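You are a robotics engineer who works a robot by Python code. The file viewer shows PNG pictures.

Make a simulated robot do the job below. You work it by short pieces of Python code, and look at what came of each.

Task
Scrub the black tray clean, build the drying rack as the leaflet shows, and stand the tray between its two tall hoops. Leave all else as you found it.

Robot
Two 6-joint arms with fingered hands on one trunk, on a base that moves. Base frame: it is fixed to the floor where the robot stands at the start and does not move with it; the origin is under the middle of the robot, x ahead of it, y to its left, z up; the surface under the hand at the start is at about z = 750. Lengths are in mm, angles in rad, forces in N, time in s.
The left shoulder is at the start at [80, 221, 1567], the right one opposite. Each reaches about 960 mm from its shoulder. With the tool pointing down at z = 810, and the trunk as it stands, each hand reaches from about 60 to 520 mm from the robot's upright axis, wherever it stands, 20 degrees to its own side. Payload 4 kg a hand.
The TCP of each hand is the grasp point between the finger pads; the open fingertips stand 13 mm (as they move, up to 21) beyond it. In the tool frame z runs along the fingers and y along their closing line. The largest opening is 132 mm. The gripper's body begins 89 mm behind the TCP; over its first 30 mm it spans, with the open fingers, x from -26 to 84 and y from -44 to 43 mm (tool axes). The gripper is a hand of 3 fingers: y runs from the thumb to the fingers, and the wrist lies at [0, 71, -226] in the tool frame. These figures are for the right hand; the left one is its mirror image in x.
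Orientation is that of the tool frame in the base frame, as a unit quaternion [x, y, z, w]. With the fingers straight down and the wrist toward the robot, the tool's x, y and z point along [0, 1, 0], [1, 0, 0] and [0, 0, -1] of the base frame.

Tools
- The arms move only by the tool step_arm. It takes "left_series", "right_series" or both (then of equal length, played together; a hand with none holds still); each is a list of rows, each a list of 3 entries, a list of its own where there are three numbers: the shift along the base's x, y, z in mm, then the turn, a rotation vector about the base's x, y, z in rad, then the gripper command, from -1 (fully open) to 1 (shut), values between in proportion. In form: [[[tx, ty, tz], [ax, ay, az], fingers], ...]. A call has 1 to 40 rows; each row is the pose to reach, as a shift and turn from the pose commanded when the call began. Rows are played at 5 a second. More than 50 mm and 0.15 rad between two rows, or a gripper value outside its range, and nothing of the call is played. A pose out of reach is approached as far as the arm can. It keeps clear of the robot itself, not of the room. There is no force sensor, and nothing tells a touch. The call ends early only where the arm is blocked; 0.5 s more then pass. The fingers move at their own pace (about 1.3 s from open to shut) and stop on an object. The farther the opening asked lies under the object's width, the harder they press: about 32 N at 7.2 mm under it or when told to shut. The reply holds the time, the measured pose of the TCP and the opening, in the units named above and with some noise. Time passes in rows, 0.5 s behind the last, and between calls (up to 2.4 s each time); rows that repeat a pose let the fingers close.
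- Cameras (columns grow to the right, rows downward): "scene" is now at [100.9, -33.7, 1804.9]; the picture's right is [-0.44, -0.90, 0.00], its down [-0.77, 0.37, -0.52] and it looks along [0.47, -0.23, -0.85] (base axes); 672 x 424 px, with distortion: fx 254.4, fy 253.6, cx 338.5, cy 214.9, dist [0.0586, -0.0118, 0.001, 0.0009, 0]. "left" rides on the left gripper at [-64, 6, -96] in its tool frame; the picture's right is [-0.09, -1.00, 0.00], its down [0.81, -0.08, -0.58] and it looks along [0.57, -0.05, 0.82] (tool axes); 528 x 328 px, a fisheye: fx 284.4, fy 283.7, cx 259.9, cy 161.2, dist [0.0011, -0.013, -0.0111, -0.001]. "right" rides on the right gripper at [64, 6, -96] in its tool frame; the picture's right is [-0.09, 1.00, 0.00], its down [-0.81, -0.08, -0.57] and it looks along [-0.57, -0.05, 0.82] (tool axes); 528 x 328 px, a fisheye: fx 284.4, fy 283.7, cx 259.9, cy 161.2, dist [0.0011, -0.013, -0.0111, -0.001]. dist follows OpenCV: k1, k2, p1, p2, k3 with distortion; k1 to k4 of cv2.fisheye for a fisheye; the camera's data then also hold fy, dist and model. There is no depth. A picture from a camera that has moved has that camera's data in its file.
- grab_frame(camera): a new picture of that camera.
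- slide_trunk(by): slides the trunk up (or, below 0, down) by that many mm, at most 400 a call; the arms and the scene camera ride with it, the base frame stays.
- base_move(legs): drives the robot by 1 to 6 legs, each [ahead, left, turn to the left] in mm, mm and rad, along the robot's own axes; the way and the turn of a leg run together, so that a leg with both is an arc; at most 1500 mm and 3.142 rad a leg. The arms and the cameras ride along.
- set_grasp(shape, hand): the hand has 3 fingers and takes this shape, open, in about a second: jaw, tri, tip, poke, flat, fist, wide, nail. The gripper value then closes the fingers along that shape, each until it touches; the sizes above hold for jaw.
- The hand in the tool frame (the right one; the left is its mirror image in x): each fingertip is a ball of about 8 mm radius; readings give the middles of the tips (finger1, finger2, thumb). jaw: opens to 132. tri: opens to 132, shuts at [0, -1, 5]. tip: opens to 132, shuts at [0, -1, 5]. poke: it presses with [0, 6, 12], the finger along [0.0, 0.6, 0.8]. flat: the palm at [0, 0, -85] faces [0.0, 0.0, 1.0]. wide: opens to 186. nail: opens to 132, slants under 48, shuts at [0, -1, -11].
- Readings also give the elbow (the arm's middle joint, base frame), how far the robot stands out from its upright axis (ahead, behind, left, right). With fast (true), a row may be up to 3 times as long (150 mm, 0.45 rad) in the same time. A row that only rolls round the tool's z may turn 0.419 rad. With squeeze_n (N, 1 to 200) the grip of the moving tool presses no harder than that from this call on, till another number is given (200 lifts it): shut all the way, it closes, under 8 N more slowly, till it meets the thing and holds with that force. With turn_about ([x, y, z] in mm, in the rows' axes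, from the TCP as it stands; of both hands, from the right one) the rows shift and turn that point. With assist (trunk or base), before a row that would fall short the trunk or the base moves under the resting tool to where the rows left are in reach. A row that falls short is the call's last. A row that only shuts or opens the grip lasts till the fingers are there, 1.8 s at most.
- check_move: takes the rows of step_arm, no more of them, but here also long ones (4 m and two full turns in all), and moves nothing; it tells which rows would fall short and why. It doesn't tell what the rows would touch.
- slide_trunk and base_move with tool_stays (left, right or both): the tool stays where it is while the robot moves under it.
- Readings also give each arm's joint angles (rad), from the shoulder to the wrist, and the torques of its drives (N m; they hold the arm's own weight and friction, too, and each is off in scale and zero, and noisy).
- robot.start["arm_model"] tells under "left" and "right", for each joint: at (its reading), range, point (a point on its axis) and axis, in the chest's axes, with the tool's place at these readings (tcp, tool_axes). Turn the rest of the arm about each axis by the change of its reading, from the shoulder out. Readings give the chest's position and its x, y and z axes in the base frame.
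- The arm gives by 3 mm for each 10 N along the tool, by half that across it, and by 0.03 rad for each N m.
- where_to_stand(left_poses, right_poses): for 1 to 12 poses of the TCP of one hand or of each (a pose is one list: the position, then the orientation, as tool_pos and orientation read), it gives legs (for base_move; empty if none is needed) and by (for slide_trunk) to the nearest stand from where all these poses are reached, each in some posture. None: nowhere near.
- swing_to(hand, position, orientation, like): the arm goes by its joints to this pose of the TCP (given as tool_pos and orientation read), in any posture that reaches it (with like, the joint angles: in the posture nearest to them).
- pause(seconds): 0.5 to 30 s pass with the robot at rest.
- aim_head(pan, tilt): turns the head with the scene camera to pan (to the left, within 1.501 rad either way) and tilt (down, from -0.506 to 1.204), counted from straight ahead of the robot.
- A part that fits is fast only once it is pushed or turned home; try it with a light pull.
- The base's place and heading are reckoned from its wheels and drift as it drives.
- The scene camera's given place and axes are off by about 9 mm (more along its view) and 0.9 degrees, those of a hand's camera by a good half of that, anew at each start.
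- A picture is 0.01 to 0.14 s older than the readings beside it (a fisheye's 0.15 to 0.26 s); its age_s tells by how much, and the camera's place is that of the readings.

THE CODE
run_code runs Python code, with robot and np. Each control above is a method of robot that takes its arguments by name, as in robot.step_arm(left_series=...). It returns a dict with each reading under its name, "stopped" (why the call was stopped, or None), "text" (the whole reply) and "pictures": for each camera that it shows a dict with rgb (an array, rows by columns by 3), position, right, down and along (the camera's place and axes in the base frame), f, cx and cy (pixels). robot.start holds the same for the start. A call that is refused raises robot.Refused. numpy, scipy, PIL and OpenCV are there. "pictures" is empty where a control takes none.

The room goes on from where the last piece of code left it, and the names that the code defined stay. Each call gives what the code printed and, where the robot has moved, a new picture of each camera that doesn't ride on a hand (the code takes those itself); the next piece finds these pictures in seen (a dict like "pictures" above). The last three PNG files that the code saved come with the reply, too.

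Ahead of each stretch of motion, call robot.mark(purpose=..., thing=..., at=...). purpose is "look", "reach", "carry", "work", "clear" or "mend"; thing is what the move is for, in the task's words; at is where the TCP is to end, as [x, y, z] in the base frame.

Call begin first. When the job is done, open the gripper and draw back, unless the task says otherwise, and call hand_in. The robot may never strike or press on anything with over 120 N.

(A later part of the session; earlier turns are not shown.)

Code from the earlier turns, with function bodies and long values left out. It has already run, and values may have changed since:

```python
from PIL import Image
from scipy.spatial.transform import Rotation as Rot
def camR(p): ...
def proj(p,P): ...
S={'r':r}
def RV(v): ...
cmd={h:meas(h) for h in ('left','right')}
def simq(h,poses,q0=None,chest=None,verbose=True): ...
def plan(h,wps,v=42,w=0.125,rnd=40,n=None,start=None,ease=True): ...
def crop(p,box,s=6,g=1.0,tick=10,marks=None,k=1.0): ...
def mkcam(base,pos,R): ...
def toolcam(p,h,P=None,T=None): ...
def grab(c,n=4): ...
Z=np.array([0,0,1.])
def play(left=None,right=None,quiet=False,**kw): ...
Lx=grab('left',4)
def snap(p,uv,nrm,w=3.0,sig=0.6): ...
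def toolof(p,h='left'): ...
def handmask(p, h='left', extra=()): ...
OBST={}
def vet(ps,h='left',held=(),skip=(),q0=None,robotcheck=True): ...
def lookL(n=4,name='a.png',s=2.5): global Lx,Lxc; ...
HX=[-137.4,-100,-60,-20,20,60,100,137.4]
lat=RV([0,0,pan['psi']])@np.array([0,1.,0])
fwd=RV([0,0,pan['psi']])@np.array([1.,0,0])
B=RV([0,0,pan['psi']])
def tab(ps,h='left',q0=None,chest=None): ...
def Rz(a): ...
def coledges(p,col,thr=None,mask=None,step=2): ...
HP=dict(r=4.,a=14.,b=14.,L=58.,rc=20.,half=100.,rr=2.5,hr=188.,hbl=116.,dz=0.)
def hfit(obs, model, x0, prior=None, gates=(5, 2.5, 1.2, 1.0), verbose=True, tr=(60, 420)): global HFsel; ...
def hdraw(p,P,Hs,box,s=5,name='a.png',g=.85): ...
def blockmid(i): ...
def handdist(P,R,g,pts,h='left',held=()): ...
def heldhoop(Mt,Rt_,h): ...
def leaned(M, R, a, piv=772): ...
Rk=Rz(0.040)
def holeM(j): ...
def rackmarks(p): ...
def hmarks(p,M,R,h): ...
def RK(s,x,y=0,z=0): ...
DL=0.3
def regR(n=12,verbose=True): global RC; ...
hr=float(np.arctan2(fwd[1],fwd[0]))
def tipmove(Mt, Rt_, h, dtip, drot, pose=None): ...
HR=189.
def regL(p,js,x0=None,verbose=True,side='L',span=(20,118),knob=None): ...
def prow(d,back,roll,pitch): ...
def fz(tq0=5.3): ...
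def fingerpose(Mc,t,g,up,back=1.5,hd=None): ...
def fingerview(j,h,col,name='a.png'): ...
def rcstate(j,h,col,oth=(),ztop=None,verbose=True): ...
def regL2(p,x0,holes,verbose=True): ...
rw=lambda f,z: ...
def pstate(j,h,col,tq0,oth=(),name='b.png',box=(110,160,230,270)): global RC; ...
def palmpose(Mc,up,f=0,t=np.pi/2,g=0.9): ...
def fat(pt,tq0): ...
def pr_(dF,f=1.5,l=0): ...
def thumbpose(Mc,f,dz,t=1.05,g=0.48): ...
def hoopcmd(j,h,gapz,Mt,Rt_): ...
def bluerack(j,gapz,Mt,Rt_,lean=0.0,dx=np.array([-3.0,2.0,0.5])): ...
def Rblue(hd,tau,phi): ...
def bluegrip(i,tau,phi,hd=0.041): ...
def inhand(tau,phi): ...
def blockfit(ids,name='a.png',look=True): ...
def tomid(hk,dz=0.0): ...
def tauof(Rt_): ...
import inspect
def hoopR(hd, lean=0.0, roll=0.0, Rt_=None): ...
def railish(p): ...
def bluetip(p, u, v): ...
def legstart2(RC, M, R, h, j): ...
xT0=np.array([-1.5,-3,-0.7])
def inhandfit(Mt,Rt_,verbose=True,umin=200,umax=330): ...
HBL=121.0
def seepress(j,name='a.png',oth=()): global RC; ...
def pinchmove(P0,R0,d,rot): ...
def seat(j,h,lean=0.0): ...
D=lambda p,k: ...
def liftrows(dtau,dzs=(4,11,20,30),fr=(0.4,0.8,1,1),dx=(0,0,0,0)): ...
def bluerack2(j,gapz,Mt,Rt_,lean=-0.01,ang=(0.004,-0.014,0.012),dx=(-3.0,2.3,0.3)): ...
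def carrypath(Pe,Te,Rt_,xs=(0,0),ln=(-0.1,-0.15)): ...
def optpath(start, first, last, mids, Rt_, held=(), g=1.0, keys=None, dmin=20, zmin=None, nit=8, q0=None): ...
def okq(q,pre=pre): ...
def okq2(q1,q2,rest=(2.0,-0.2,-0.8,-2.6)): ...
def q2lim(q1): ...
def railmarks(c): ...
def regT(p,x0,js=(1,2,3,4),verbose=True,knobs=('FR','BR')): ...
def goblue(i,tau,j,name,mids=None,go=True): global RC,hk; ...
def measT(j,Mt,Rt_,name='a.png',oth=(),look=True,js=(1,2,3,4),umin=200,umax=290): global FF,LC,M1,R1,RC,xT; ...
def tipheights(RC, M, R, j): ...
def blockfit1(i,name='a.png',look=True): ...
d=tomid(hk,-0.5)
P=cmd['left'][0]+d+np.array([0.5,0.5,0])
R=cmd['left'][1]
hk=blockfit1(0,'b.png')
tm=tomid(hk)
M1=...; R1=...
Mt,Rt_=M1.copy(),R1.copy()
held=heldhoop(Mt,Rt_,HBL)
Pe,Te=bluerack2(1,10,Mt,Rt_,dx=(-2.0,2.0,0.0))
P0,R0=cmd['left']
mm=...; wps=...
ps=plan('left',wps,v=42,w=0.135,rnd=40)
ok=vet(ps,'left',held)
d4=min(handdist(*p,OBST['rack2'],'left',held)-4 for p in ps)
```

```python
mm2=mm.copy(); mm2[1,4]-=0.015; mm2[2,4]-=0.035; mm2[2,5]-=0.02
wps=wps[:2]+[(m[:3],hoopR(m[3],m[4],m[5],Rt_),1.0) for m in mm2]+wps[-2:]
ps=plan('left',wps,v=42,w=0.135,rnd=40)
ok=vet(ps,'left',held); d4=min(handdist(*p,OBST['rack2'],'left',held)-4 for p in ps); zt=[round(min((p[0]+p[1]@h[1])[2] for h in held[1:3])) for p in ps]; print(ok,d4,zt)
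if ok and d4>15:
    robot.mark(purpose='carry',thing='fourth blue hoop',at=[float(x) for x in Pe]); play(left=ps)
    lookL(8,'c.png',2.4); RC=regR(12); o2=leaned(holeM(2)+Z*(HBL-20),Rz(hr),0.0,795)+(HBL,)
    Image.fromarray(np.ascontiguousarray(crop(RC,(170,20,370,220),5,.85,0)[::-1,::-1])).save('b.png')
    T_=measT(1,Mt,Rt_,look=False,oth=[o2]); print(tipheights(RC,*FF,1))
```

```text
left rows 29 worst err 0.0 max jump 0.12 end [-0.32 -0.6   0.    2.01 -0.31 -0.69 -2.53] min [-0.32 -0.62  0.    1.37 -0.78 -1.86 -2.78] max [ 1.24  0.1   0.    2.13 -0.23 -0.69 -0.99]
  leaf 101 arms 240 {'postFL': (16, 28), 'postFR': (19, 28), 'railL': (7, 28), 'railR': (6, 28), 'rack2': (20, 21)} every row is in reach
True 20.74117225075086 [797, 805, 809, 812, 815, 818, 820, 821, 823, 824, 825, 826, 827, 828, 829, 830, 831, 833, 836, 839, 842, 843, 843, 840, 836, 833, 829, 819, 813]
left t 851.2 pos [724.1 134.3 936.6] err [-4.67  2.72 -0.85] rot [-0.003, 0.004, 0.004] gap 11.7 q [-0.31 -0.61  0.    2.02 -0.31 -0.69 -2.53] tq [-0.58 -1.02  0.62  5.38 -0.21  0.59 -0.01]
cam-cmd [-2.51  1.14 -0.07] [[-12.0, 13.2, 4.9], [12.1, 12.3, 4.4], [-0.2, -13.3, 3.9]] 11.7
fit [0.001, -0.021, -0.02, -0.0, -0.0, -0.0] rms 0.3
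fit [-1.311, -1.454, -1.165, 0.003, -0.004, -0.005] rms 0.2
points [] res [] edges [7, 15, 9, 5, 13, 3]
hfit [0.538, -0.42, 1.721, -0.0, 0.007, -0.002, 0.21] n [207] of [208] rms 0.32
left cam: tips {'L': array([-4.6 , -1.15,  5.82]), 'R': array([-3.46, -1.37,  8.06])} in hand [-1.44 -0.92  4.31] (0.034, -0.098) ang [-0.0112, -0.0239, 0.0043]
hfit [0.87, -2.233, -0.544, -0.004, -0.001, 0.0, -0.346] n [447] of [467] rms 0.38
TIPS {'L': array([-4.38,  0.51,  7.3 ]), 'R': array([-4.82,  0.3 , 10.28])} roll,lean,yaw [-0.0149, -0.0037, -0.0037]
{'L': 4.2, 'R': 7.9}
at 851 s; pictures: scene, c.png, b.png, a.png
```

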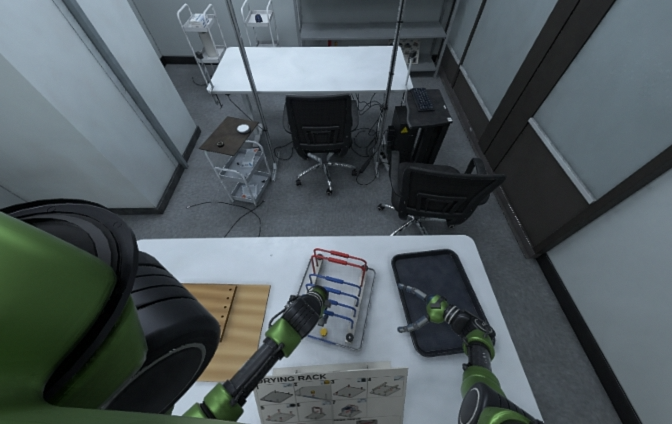

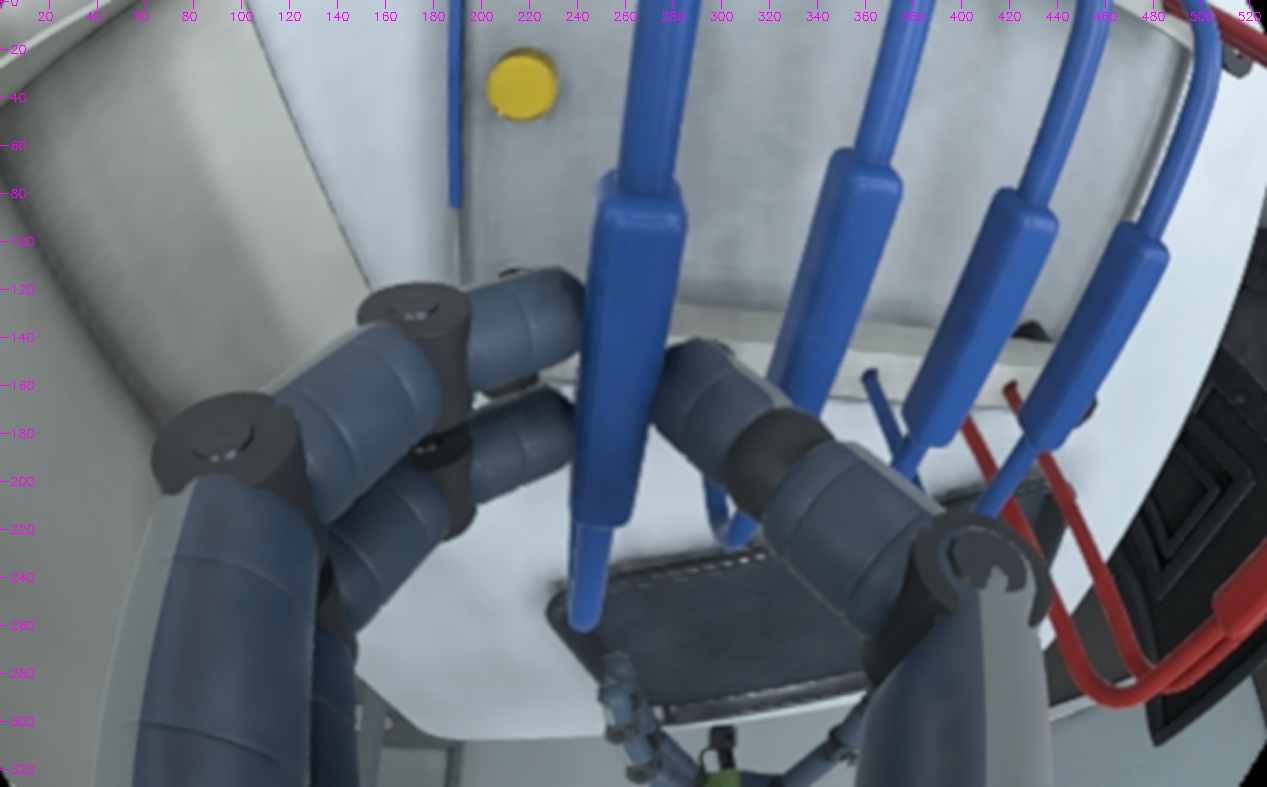

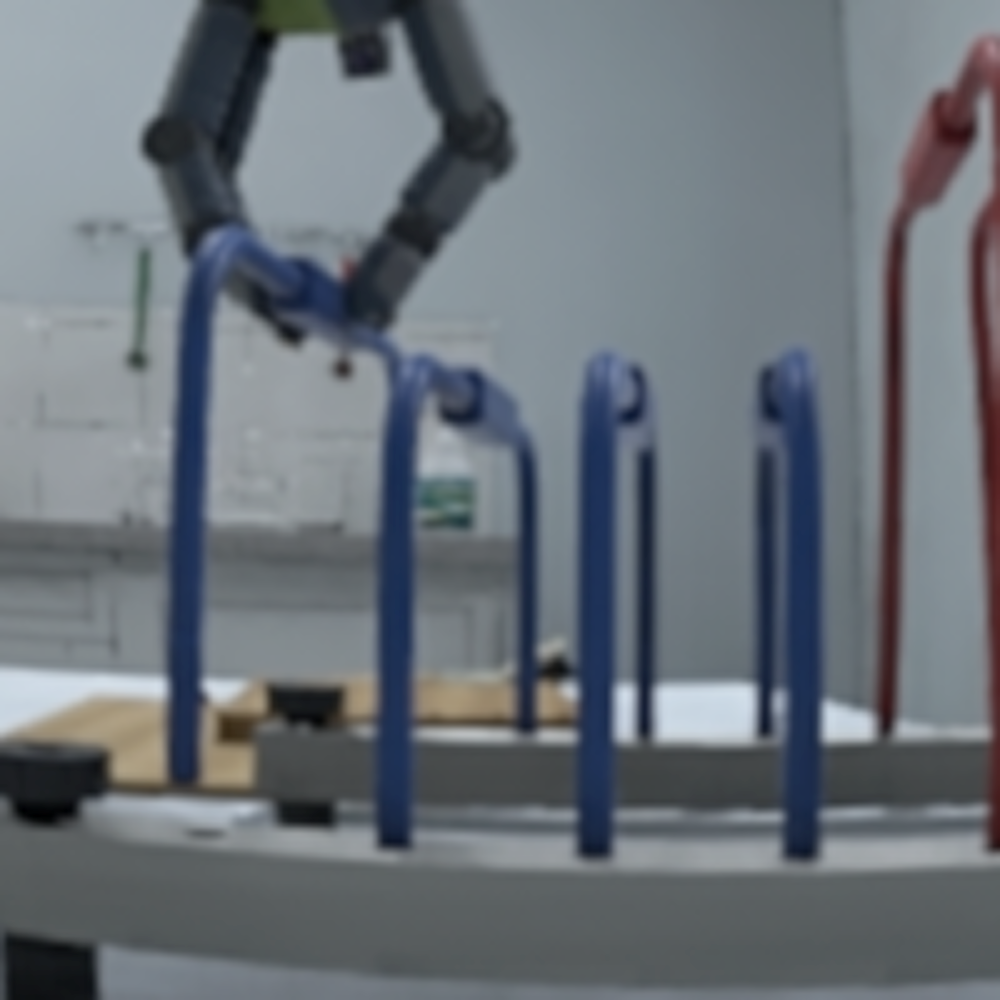

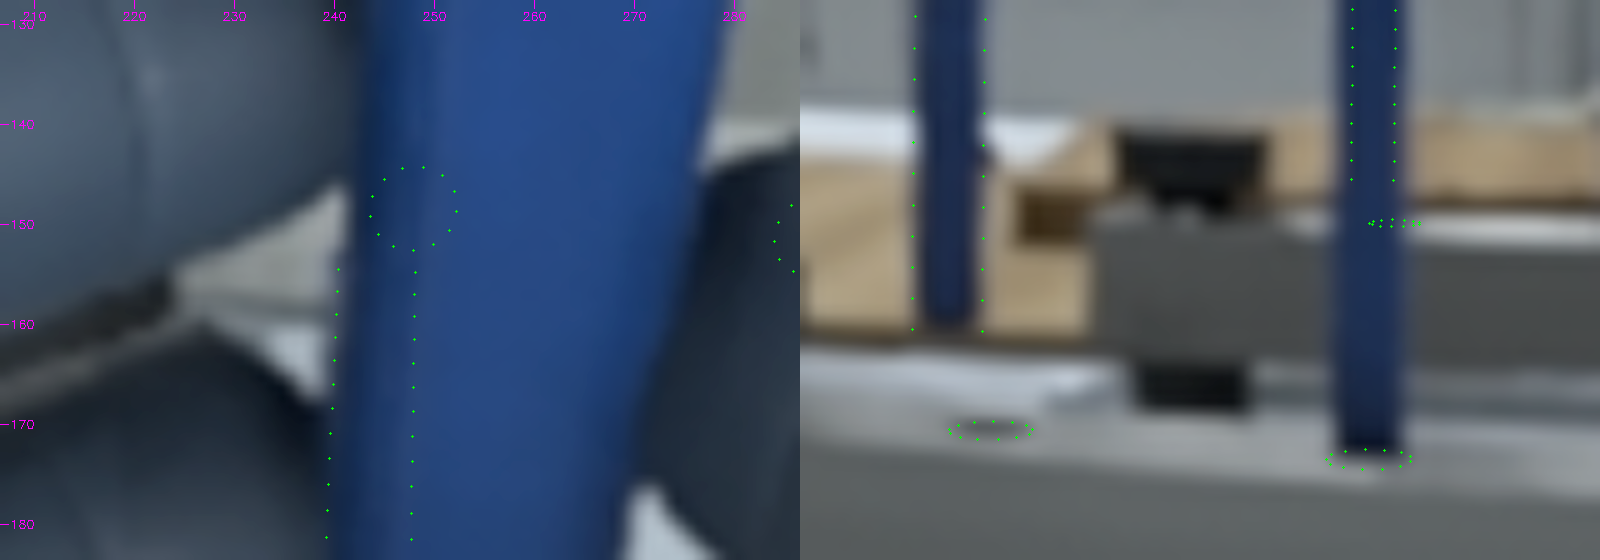

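```python
def regH(p,x0,js=(2,3,4),verbose=True):
    c,x,Cs=regT(p,x0,verbose=False); obsE=[]
    for C in Cs:
        uv=proj(c,C); t=np.gradient(uv,axis=0); t/=np.linalg.norm(t,axis=1)[:,None]; n=np.c_[t[:,1],-t[:,0]]; e,g=snap(c,uv,n,1.2); obsE.append((C,e,n,np.minimum(g/6,1)))
    H0=[rcstate(j,HBL,'b',verbose=False) for j in js]; e=coledges(c,'b',mask=handmask(Lx)); e=e[e[:,0]>294]; C0=c['position']
    def m(y):
        Q=RV(B@y[3:6]); Hs=[]
        for k,(M,R) in enumerate(H0):
            z=y[7+5*k:12+5*k]; Hs.append((C0+Q@(M+B@z[:3]-C0)+B@y[:3],Q@RV(B@np.array([0,z[3],z[4]]))@R,(101.,y[6]),'b'))
        return HP,Hs
    def pr(y):
        Q=RV(B@y[3:6]); r=[((proj(c,C0+(C-C0)@Q.T+B@y[:3])-e_)*n).sum(1)*g for C,e_,n,g in obsE]
        return np.r_[np.concatenate(r),y[:3]/3,y[3:6]/0.01,(y[6]-.1)*5,np.concatenate([y[7+5*k:12+5*k]*np.array([4,1.5,4,500,500]) for k in range(len(H0))])]
    y=hfit([(c,e,'b')],m,np.zeros(7+5*len(js)),prior=pr,gates=(7,4,2,1.2,1.0),verbose=verbose)
    Q=RV(B@y[3:6]); c2=mkcam(c,C0-Q.T@B@y[:3],camR(c)@Q); return c2,m(y)[1],c
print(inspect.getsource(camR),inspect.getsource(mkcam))
c2,Hs,c1=regH(Lxc,np.r_[xT0,0,0,0])
for c in (c1,c2):
    Pt,Tt=toolof(c); Mb,Rb=Pt+Tt@M1,Tt@R1@Rz(np.pi)
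    print({s:B.T@(Mb+Rb@np.array([0,100*sg,-HBL])-RK(s,HX[1]+(DL if s=='L' else 0))) for s,sg in (('L',1),('R',-1))},B.T@(Mb-holeM(1)),np.round(Rot.from_matrix(Rz(hr).T@Rb).as_rotvec(),4).tolist())
print(B.T@(FF[0]-holeM(1)))
Image.fromarray(crop(c2,(210,0,528,240),5,.85,20,rackmarks(c2)+railmarks(c2)+[u for H in Hs for u in hmarks(c1,H[0],H[1],101.)])).save('a.png')
```

```text
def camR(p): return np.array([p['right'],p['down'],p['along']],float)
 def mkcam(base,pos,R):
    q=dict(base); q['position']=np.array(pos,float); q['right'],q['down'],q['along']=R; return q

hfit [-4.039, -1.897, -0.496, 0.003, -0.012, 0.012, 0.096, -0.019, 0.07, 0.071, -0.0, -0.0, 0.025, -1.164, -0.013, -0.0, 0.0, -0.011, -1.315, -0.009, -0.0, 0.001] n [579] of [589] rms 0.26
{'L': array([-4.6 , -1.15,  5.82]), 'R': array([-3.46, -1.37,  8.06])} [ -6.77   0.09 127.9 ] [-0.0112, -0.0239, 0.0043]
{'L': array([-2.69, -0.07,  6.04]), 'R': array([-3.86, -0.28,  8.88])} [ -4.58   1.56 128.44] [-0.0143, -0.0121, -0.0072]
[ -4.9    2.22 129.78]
at 851 s; pictures: a.png
```

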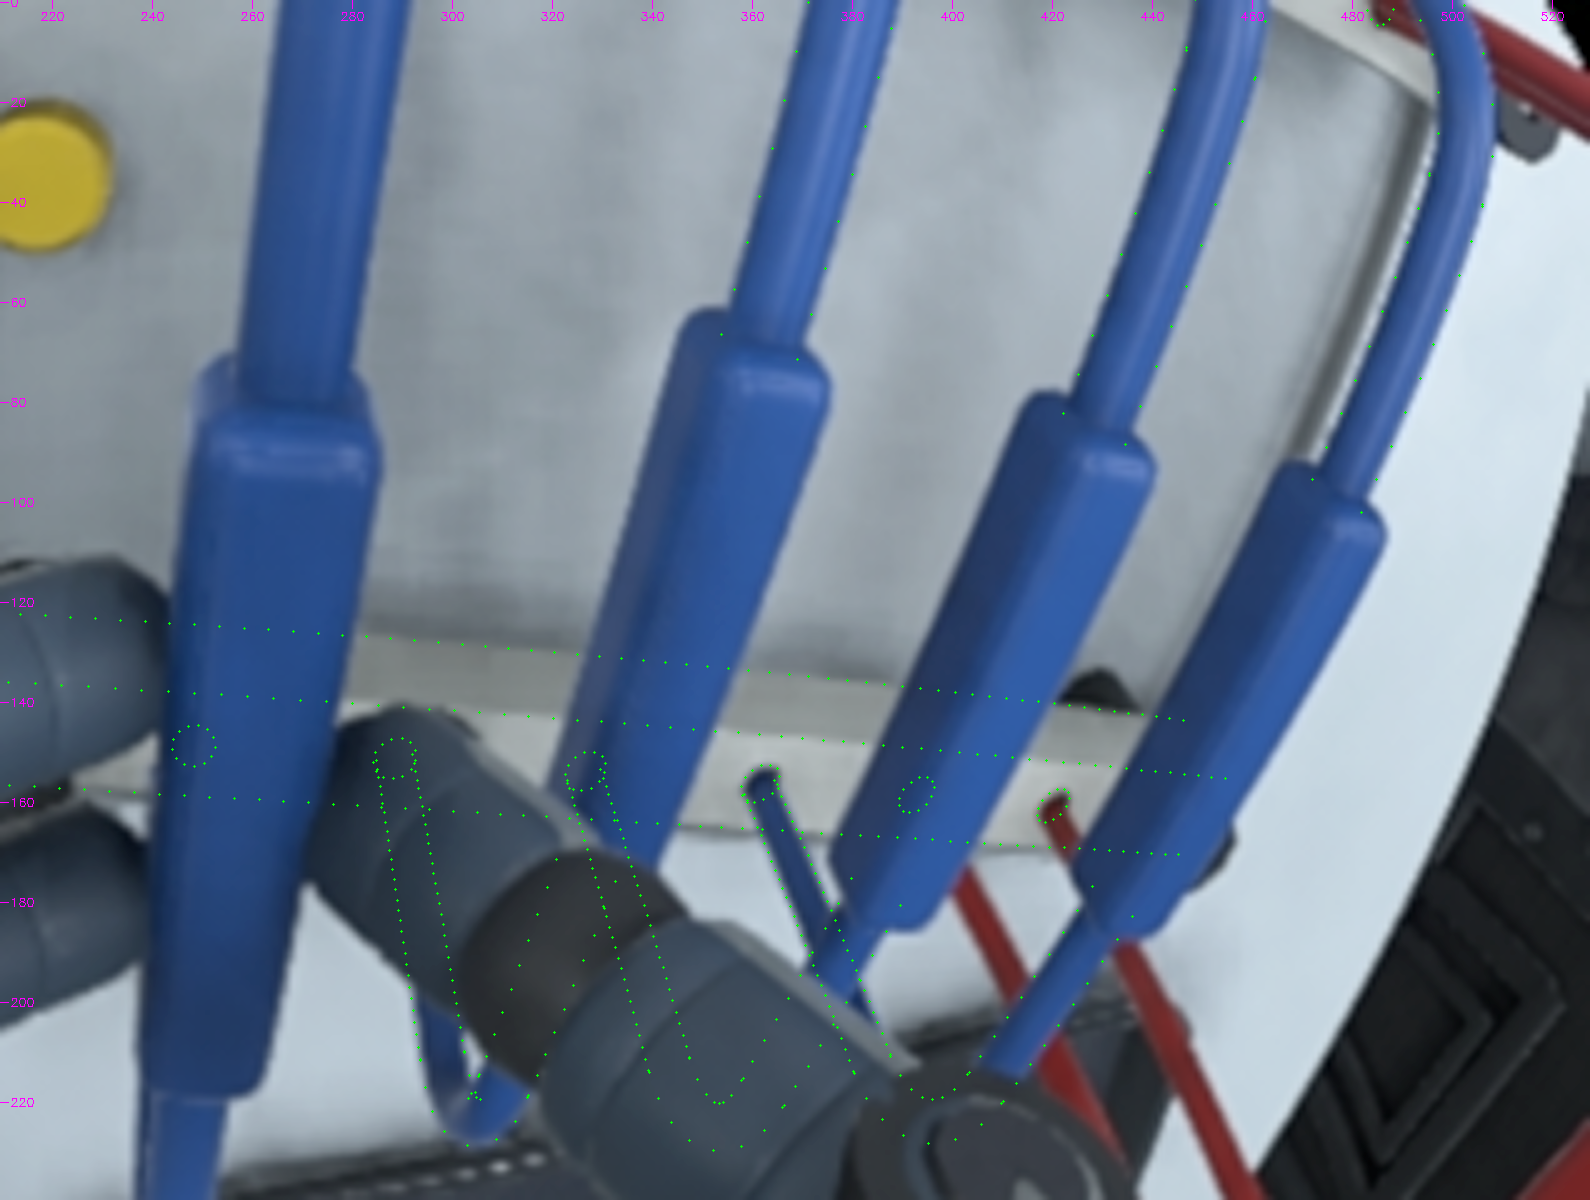

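```python
Mt,Rt_=M1.copy(),R1.copy()
P,R=tipmove(Mt,Rt_,HBL,[4.4,-0.3,-4.8],[0.015,-0.004,0.005])
robot.mark(purpose='carry',thing='fourth blue hoop',at=[float(x) for x in P])
play(left=plan('left',[(P,R)],v=4.5,w=0.028))
def meas1():
    global T_,c2
    T_=measT(1,Mt,Rt_,oth=[o2]); c2,Hs,c1=regH(Lxc,np.r_[xT0,0,0,0])
    Pt,Tt=toolof(c2); Mb,Rb=Pt+Tt@M1,Tt@R1@Rz(np.pi)
    print('regH',{s:B.T@(Mb+Rb@np.array([0,100*sg,-HBL])-RK(s,HX[1]+(DL if s=='L' else 0))) for s,sg in (('L',1),('R',-1))},B.T@(Mb-holeM(1)),np.round(Rot.from_matrix(Rz(hr).T@Rb).as_rotvec(),4).tolist(),'RC sleeve',B.T@(FF[0]-holeM(1)))
meas1()
```

```text
left t 852.3 pos [729.5 128.8 933.5] err [-2.67  0.13  0.87] rot [-0.008, 0.003, -0.0] gap 11.7 q [-0.33 -0.6   0.    2.   -0.34 -0.69 -2.49] tq [-0.52 -1.57  0.59  5.36 -0.29  0.58 -0.02]
cam-cmd [-1.51  0.2  -0.56] [[-12.0, 13.2, 4.9], [12.1, 12.3, 4.4], [-0.2, -13.3, 3.9]] 11.7
fit [-1.458, -2.789, -0.711, 0.0, -0.002, -0.004] rms 0.15
points [] res [] edges [4, 15, 10, 3, 13, 5]
hfit [0.331, -0.034, 0.696, -0.001, 0.008, -0.003, 0.255] n [207] of [219] rms 0.33
left cam: tips {'L': array([ 1.26, -5.65,  0.82]), 'R': array([ 2.29, -5.88,  2.48])} in hand [-1.1  -0.96  5.  ] (0.032, -0.092) ang [-0.0082, -0.0286, 0.0038]
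hfit [0.409, -1.358, -0.225, 0.001, 0.0, 0.001, -0.36] n [454] of [477] rms 0.42
TIPS {'L': array([ 0.9 , -3.77,  3.25]), 'R': array([ 0.63, -4.  ,  4.97])} roll,lean,yaw [-0.0086, -0.0062, -0.0028]
hfit [-3.704, -3.08, -0.095, 0.008, -0.012, 0.011, 0.093, -0.181, 0.109, 0.025, 0.0, -0.002, 0.067, -1.015, 0.006, -0.0, 0.001, 0.014, -1.223, 0.001, -0.0, 0.003] n [577] of [589] rms 0.23
regH {'L': array([ 2.67, -4.41,  0.48]), 'R': array([ 1.45, -4.62,  3.71])} [  0.27  -2.55 123.07] [-0.0162, -0.0161, -0.0075] RC sleeve [  0.17  -2.84 125.1 ]
at 852 s; pictures: scene, a.png
```

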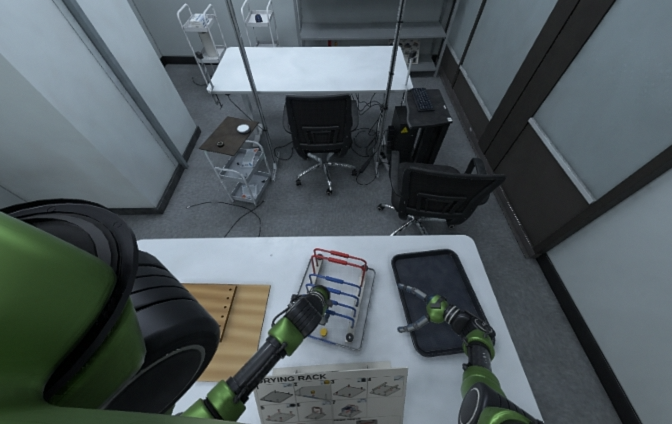

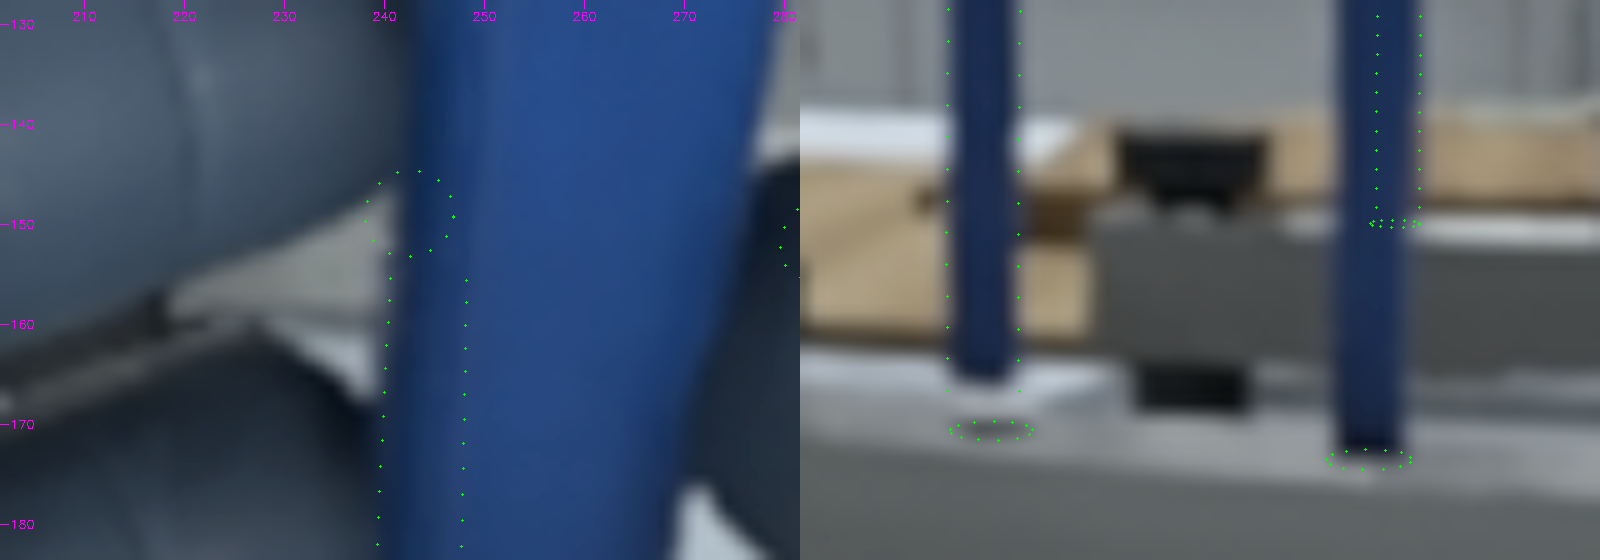

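```python
P,R=tipmove(Mt,Rt_,HBL,[-0.6,3.0,-0.5],[0.005,0,0])
play(left=[(P,R,1.0)]); meas1()
```

```text
left t 853.1 pos [729.  132.4 932.5] err [-3.04  1.28  0.38] rot [-0.004, 0.006, 0.001] gap 11.7 q [-0.32 -0.6   0.    2.   -0.34 -0.69 -2.51] tq [-0.61 -0.87  0.56  5.5  -0.31  0.43 -0.01]
cam-cmd [-1.5   1.89 -0.94] [[-12.0, 13.2, 4.9], [12.1, 12.3, 4.4], [-0.2, -13.3, 3.9]] 11.7
fit [-1.593, -3.505, -0.087, -0.001, -0.003, -0.009] rms 0.22
points [] res [] edges [15, 10, 5, 6, 13, 4]
hfit [0.171, -0.006, 0.288, -0.0, 0.004, -0.009, 0.224] n [207] of [220] rms 0.32
left cam: tips {'L': array([-0.06, -0.97,  2.17]), 'R': array([ 0.21, -1.21,  1.61])} in hand [-1.26 -0.93  4.59] (0.032, -0.096) ang [0.0028, -0.0252, -0.0002]
hfit [0.076, -0.235, -0.075, -0.001, -0.0, 0.0, -0.368] n [446] of [469] rms 0.41
TIPS {'L': array([ 0.51, -0.03,  3.18]), 'R': array([ 0.46, -0.26,  2.87])} roll,lean,yaw [0.0016, -0.0075, -0.0018]
hfit [-3.93, -2.592, 1.27, 0.009, -0.006, 0.007, 0.086, -0.039, 0.097, 0.063, 0.0, -0.001, 0.106, -1.006, 0.002, -0.0, 0.0, -0.036, -1.196, -0.011, -0.0, 0.002] n [581] of [590] rms 0.25
regH {'L': array([ 2.71, -0.47,  0.51]), 'R': array([ 1.58, -0.7 ,  1.82])} [  0.03   0.22 122.14] [-0.0066, -0.0187, -0.0071] RC sleeve [ -0.26  -0.33 124.02]
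at 853 s; pictures: scene, a.png
```

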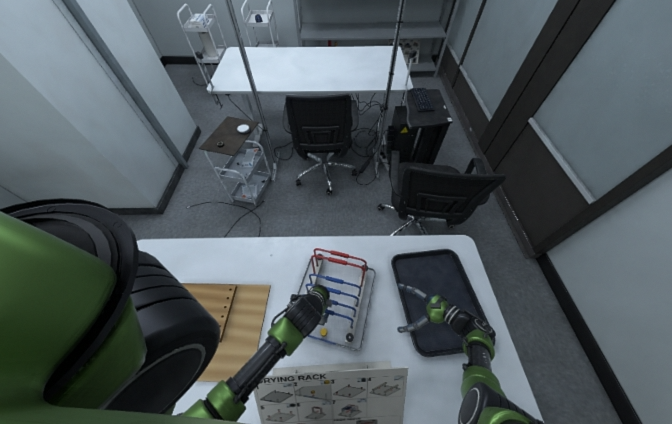

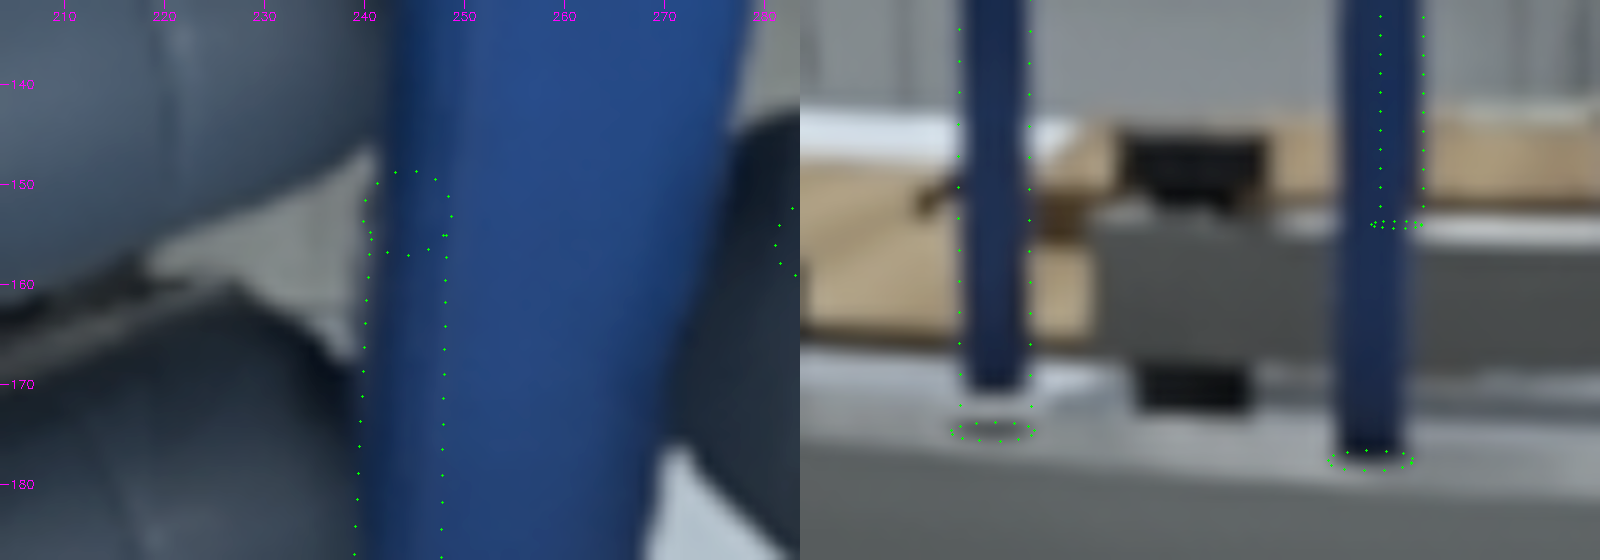

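```python
rows=[tipmove(Mt,Rt_,HBL,d,[0,0,0])+(1.0,) for d in ([-0.6,0,-1.5],[-0.8,0,-4.0],[-0.8,0,-6.6])]
robot.mark(purpose='work',thing='fourth blue hoop',at=[float(x) for x in rows[-1][0]-Z*17])
play(left=rows); seepress(1); M_,R_=rcstate(1,HBL,'b',oth=[o2],ztop=921)
```

```text
left t 854.1 pos [728.1 133.  927.1] err [-3.15  1.73  1.58] rot [-0.009, 0.005, 0.001] gap 11.7 q [-0.32 -0.59  0.    1.98 -0.34 -0.67 -2.5 ] tq [ 0.55 -1.51  0.58  4.8  -0.4   0.34 -0.17]
cam-cmd [-1.51  1.53  0.71] [[-12.0, 13.2, 4.9], [12.1, 12.3, 4.4], [-0.2, -13.3, 3.9]] 11.7
F 1.9
RC: bar z 923.02 depth 1.68 top fwd,lat [-0.2   0.01] roll,lean,yaw [0.0, -0.0056, -0.0028]
at 854 s; pictures: scene, a.png
```

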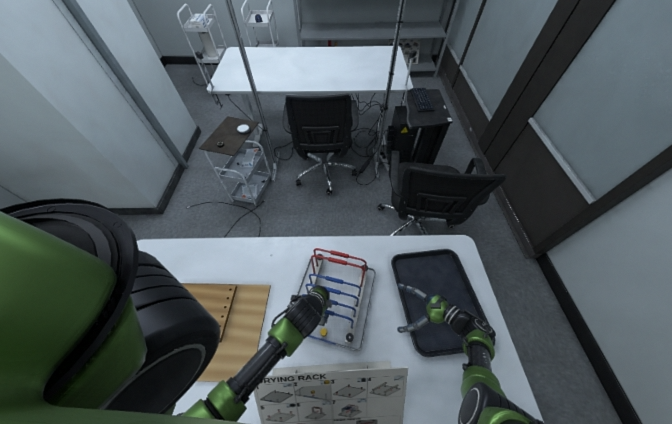

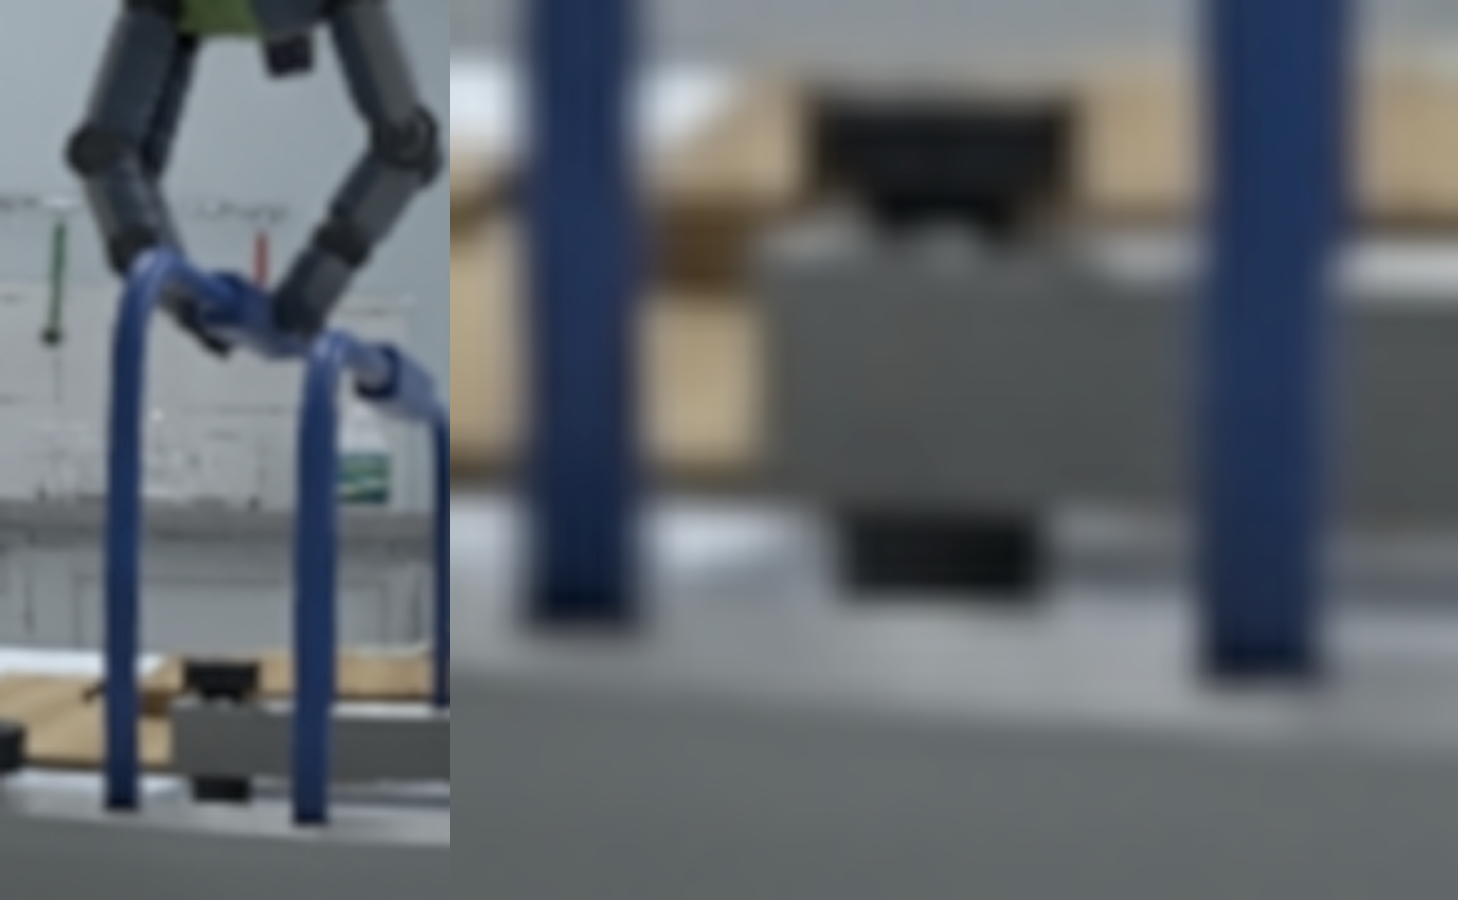

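```python
meas1(); print(M1,tauof(R1))
Image.fromarray(crop(Lx,(140,0,380,290),4,.85,20)).save('b.png')
r=robot.grab_frame(camera='scene'); p=grab('scene',12); Image.fromarray(crop(p,(280,270,370,350),12,.8,10)).save('c.png')
```

```text
cam-cmd [-1.51  1.53  0.71] [[-12.0, 13.2, 4.9], [12.1, 12.3, 4.4], [-0.2, -13.3, 3.9]] 11.7
fit [-1.516, -3.272, -1.715, -0.001, -0.002, -0.007] rms 0.19
points ['FR'] res [0.0, -0.06] edges [15, 9, 7, 14, 4]
hfit [0.132, -0.011, 0.194, -0.0, 0.002, -0.002, 0.209] n [210] of [223] rms 0.34
left cam: tips {'L': array([-1.11, -2.3 , -5.41]), 'R': array([-0.17, -2.53, -3.83])} in hand [-1.3  -0.93  4.5 ] (0.035, -0.088) ang [-0.0078, -0.0247, 0.0033]
hfit [1.068, -3.698, -0.55, 0.007, 0.002, 0.003, -0.373] n [451] of [472] rms 0.37
TIPS {'L': array([ 0.65, -0.76, -2.06]), 'R': array([ 0.51, -0.99, -1.78])} roll,lean,yaw [-0.0014, -0.0061, -0.0022]
hfit [-4.78, -2.005, -0.984, 0.003, -0.008, 0.008, 0.094, -0.072, 0.02, 0.073, -0.0, -0.001, 0.077, -1.082, 0.007, -0.0, 0.001, -0.01, -1.155, -0.032, -0.0, 0.003] n [595] of [603] rms 0.24
regH {'L': array([ 2.16, -1.04, -4.65]), 'R': array([ 1.47, -1.27, -2.51])} [ -0.01   0.15 117.4 ] [-0.0108, -0.0163, -0.0049] RC sleeve [ -0.01  -0.7  119.08]
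[-1.3  -0.93  4.5 ] (0.035, -0.088)
at 854 s; pictures: a.png, b.png, c.png
```

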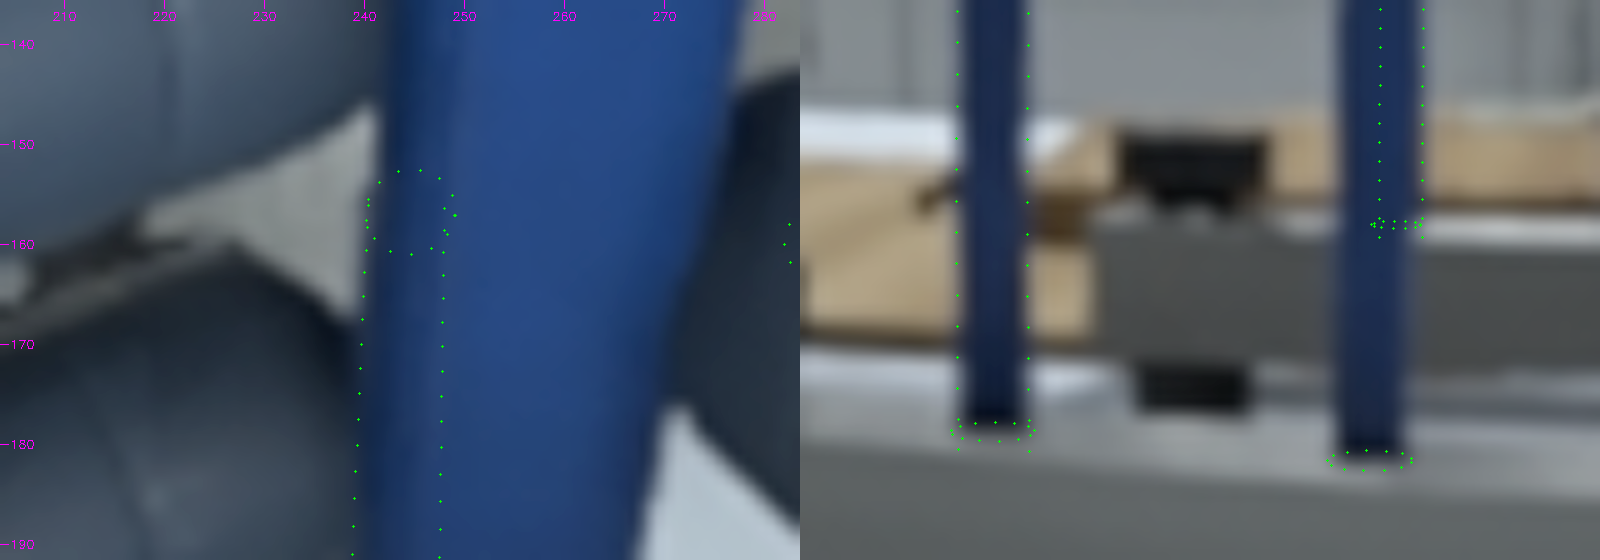

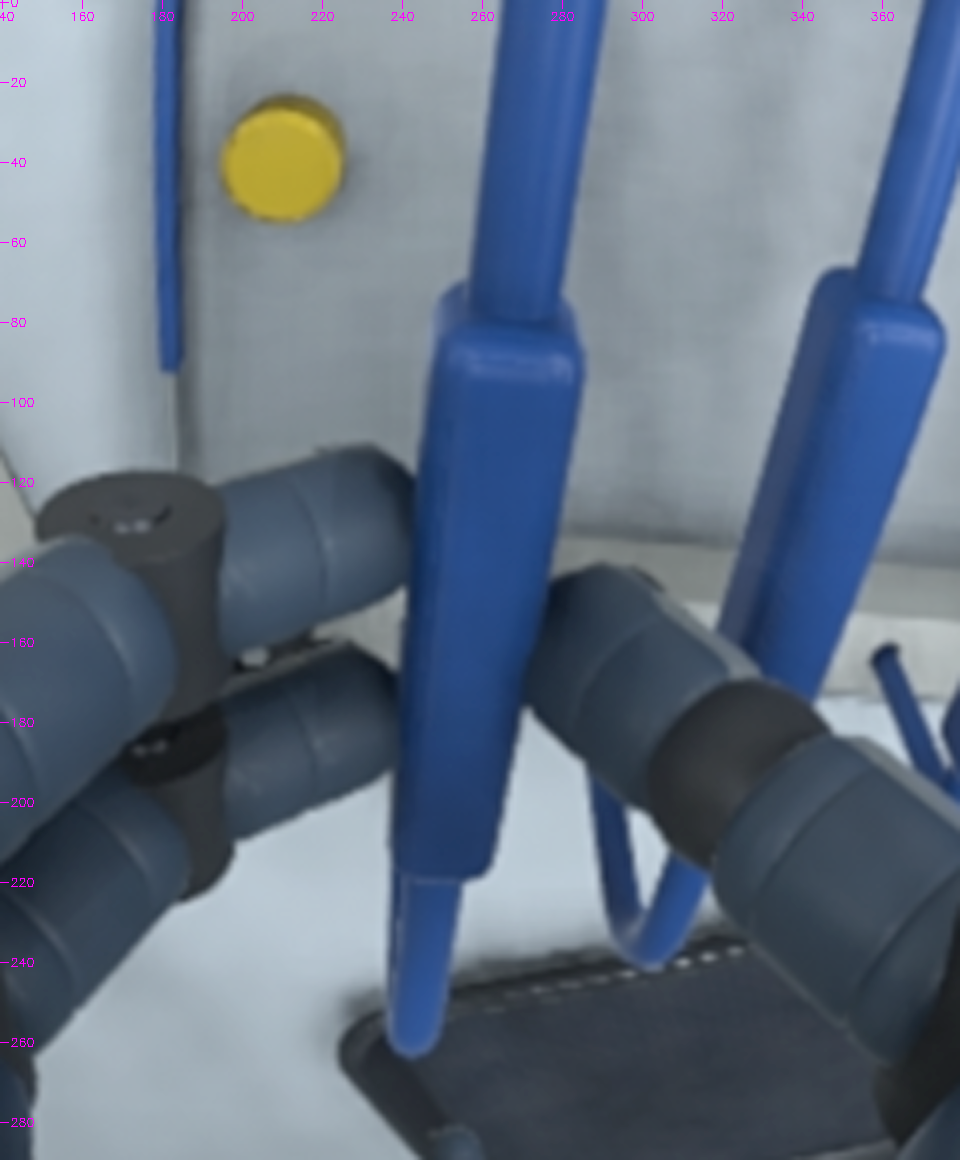

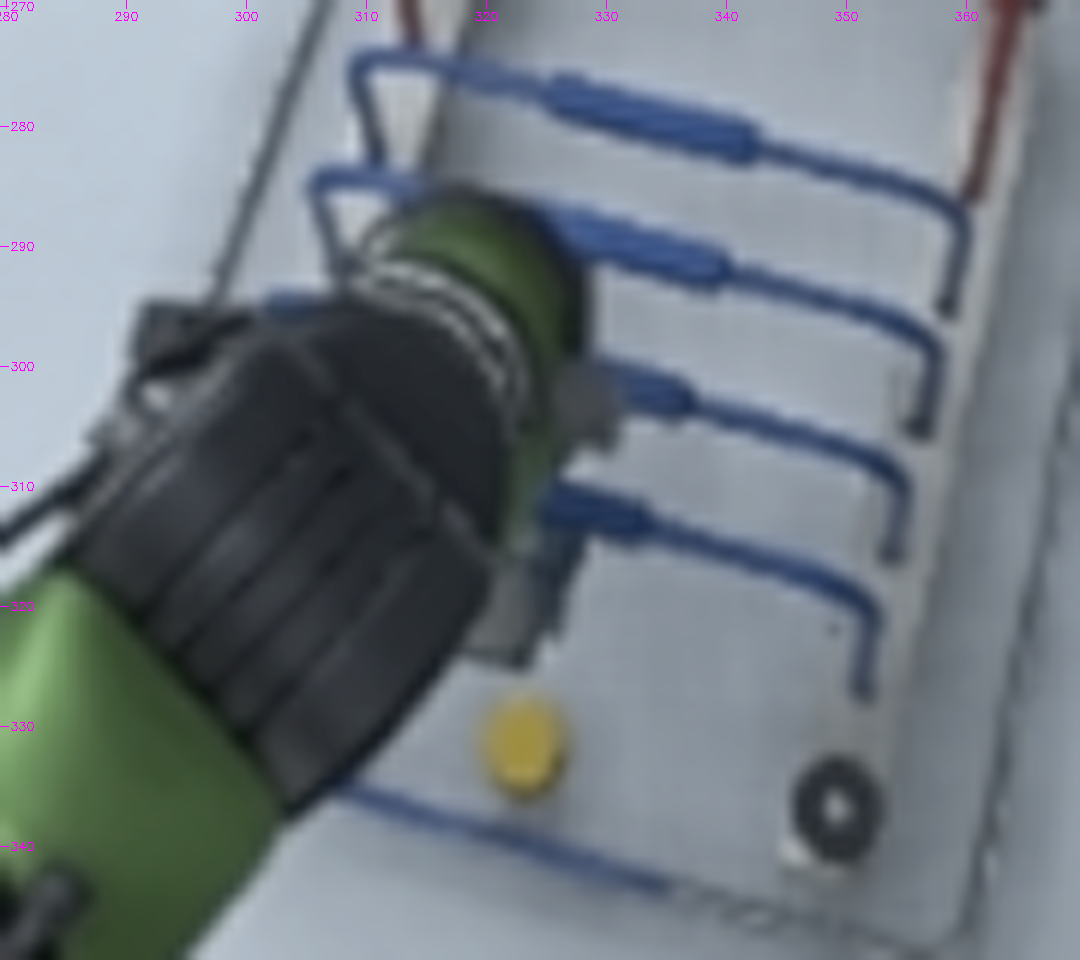

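```python
P0,R0=cmd['left'][0].copy(),cmd['left'][1].copy()
rows=[pinchmove(P0,R0,[f,0.2,-dz],[0,0,0])+(1.0,) for f,dz in ((-0.7,1.2),(-0.7,3.5))]
play(left=rows); seepress(1); M_,R_=rcstate(1,HBL,'b',oth=[o2],ztop=919)
if M_[2]<920.5 and fz(5.4)<4:
    rows=[pinchmove(P0,R0,[f,0.2,-dz],[0,0,0])+(1.0,) for f,dz in ((-0.5,8.5),(-0.3,14),(-0.2,18.5),(-0.2,21))]
    play(left=rows); seepress(1); M_,R_=rcstate(1,HBL,'b',oth=[o2])
```

```text
left t 854.9 pos [726.8 130.4 924.8] err [-3.81 -1.2   2.78] rot [-0.008, 0.005, -0.002] gap 11.7 q [-0.32 -0.59  0.    1.97 -0.35 -0.67 -2.49] tq [ 0.4  -2.9   0.55  3.39 -1.23 -0.27 -0.35]
cam-cmd [-2.78 -0.17  2.07] [[-11.6, 11.5, 5.1], [12.1, 12.3, 4.4], [-0.2, -13.3, 3.9]] 11.7
F 5.3
RC: bar z 920.73 depth 3.97 top fwd,lat [-1.69  0.  ] roll,lean,yaw [0.0, -0.019, -0.0021]
at 857 s; pictures: scene, a.png
```

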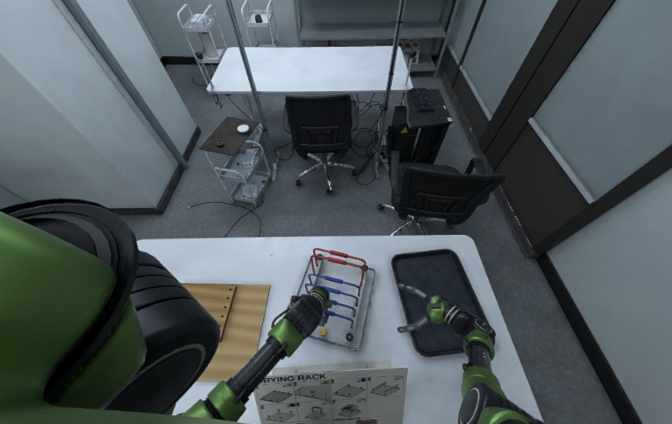

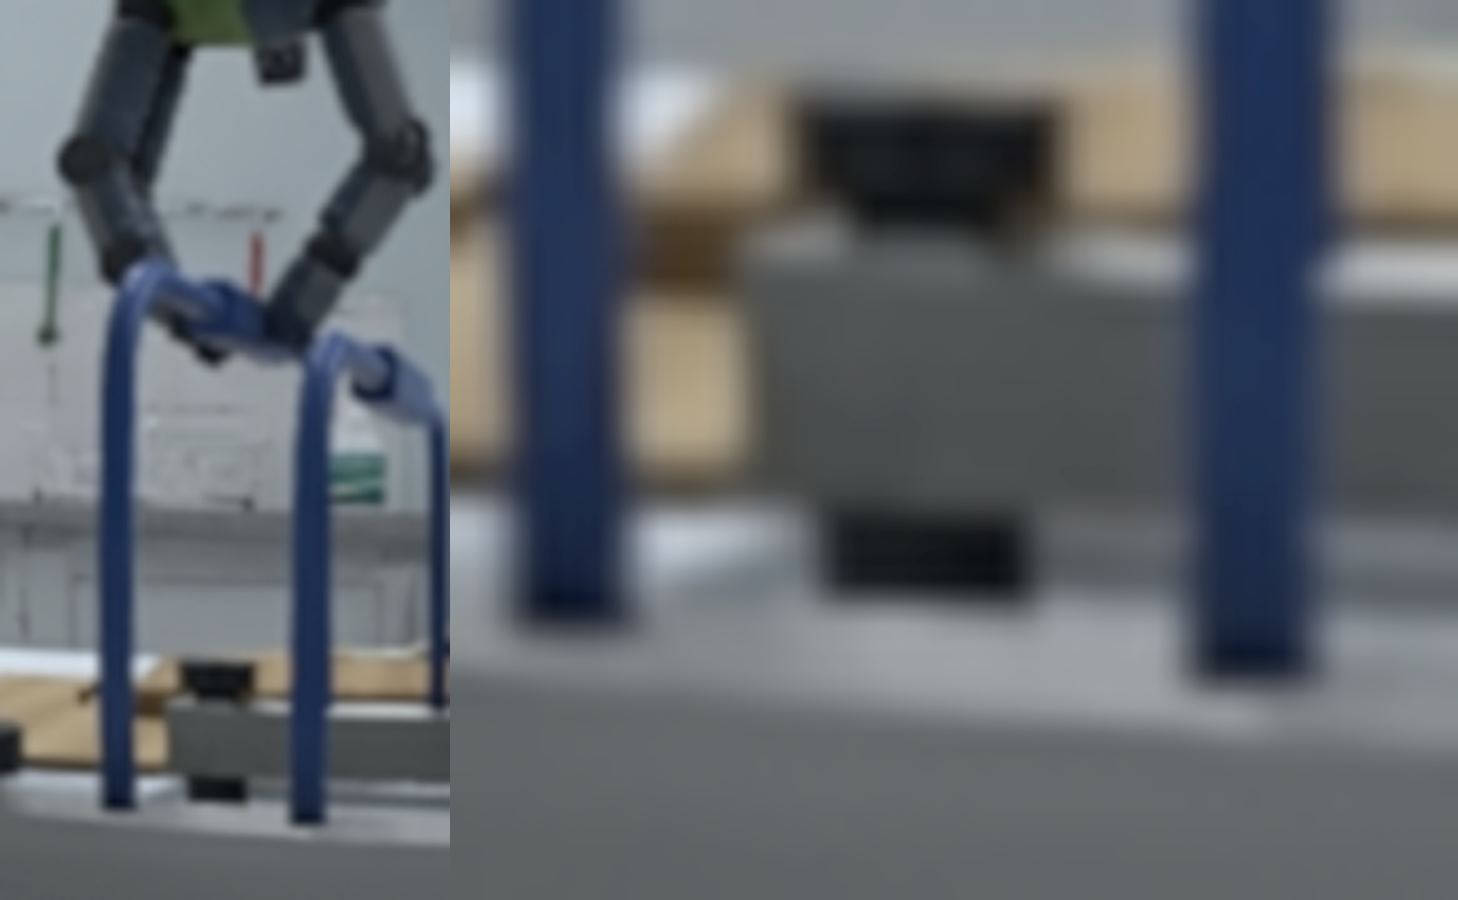

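```python
meas1()
u=proj(RC,RK('L',HX[1]))[0]; Image.fromarray(np.ascontiguousarray(crop(RC,(u[0]-14,u[1]-8,u[0]+14,u[1]+14),32,.8,0,rackmarks(RC))[::-1,::-1])).save('b.png')
```

```text
cam-cmd [-2.71 -0.06  2.06] [[-11.6, 11.5, 5.1], [12.1, 12.3, 4.4], [-0.2, -13.3, 3.9]] 11.7
fit [-1.388, -2.913, -1.337, 0.0, -0.007, -0.006] rms 0.23
points ['FR'] res [0.0, -0.07] edges [15, 8, 9, 14, 3]
hfit [0.367, -0.089, -1.955, 0.001, 0.008, -0.007, 0.096] n [201] of [207] rms 0.34
left cam: tips {'L': array([-0.98, -0.12, -2.4 ]), 'R': array([-0.11, -0.33, -6.17])} in hand [-1.07 -1.01  2.35] (0.029, -0.113) ang [0.0189, -0.0344, 0.0025]
hfit [-0.537, 1.884, 0.351, -0.001, -0.0, -0.001, -0.367] n [443] of [464] rms 0.42
TIPS {'L': array([ 0.21,  0.49, -1.73]), 'R': array([ 0.1 ,  0.29, -5.35])} roll,lean,yaw [0.0181, -0.013, -0.0022]
hfit [-4.9, -1.16, 0.196, 0.004, -0.011, 0.007, 0.1, -0.076, -0.041, 0.077, 0.0, -0.0, 0.045, -0.007, -0.039, -0.0, -0.0, 0.009, 0.019, -0.012, -0.0, 0.002] n [602] of [612] rms 0.25
regH {'L': array([ 1.95,  0.  , -2.93]), 'R': array([ 1.34, -0.21, -5.83])} [ -1.09  -1.85 116.57] [0.0144, -0.0238, -0.0047] RC sleeve [ -1.26  -1.79 117.43]
at 860 s; pictures: a.png, b.png
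```

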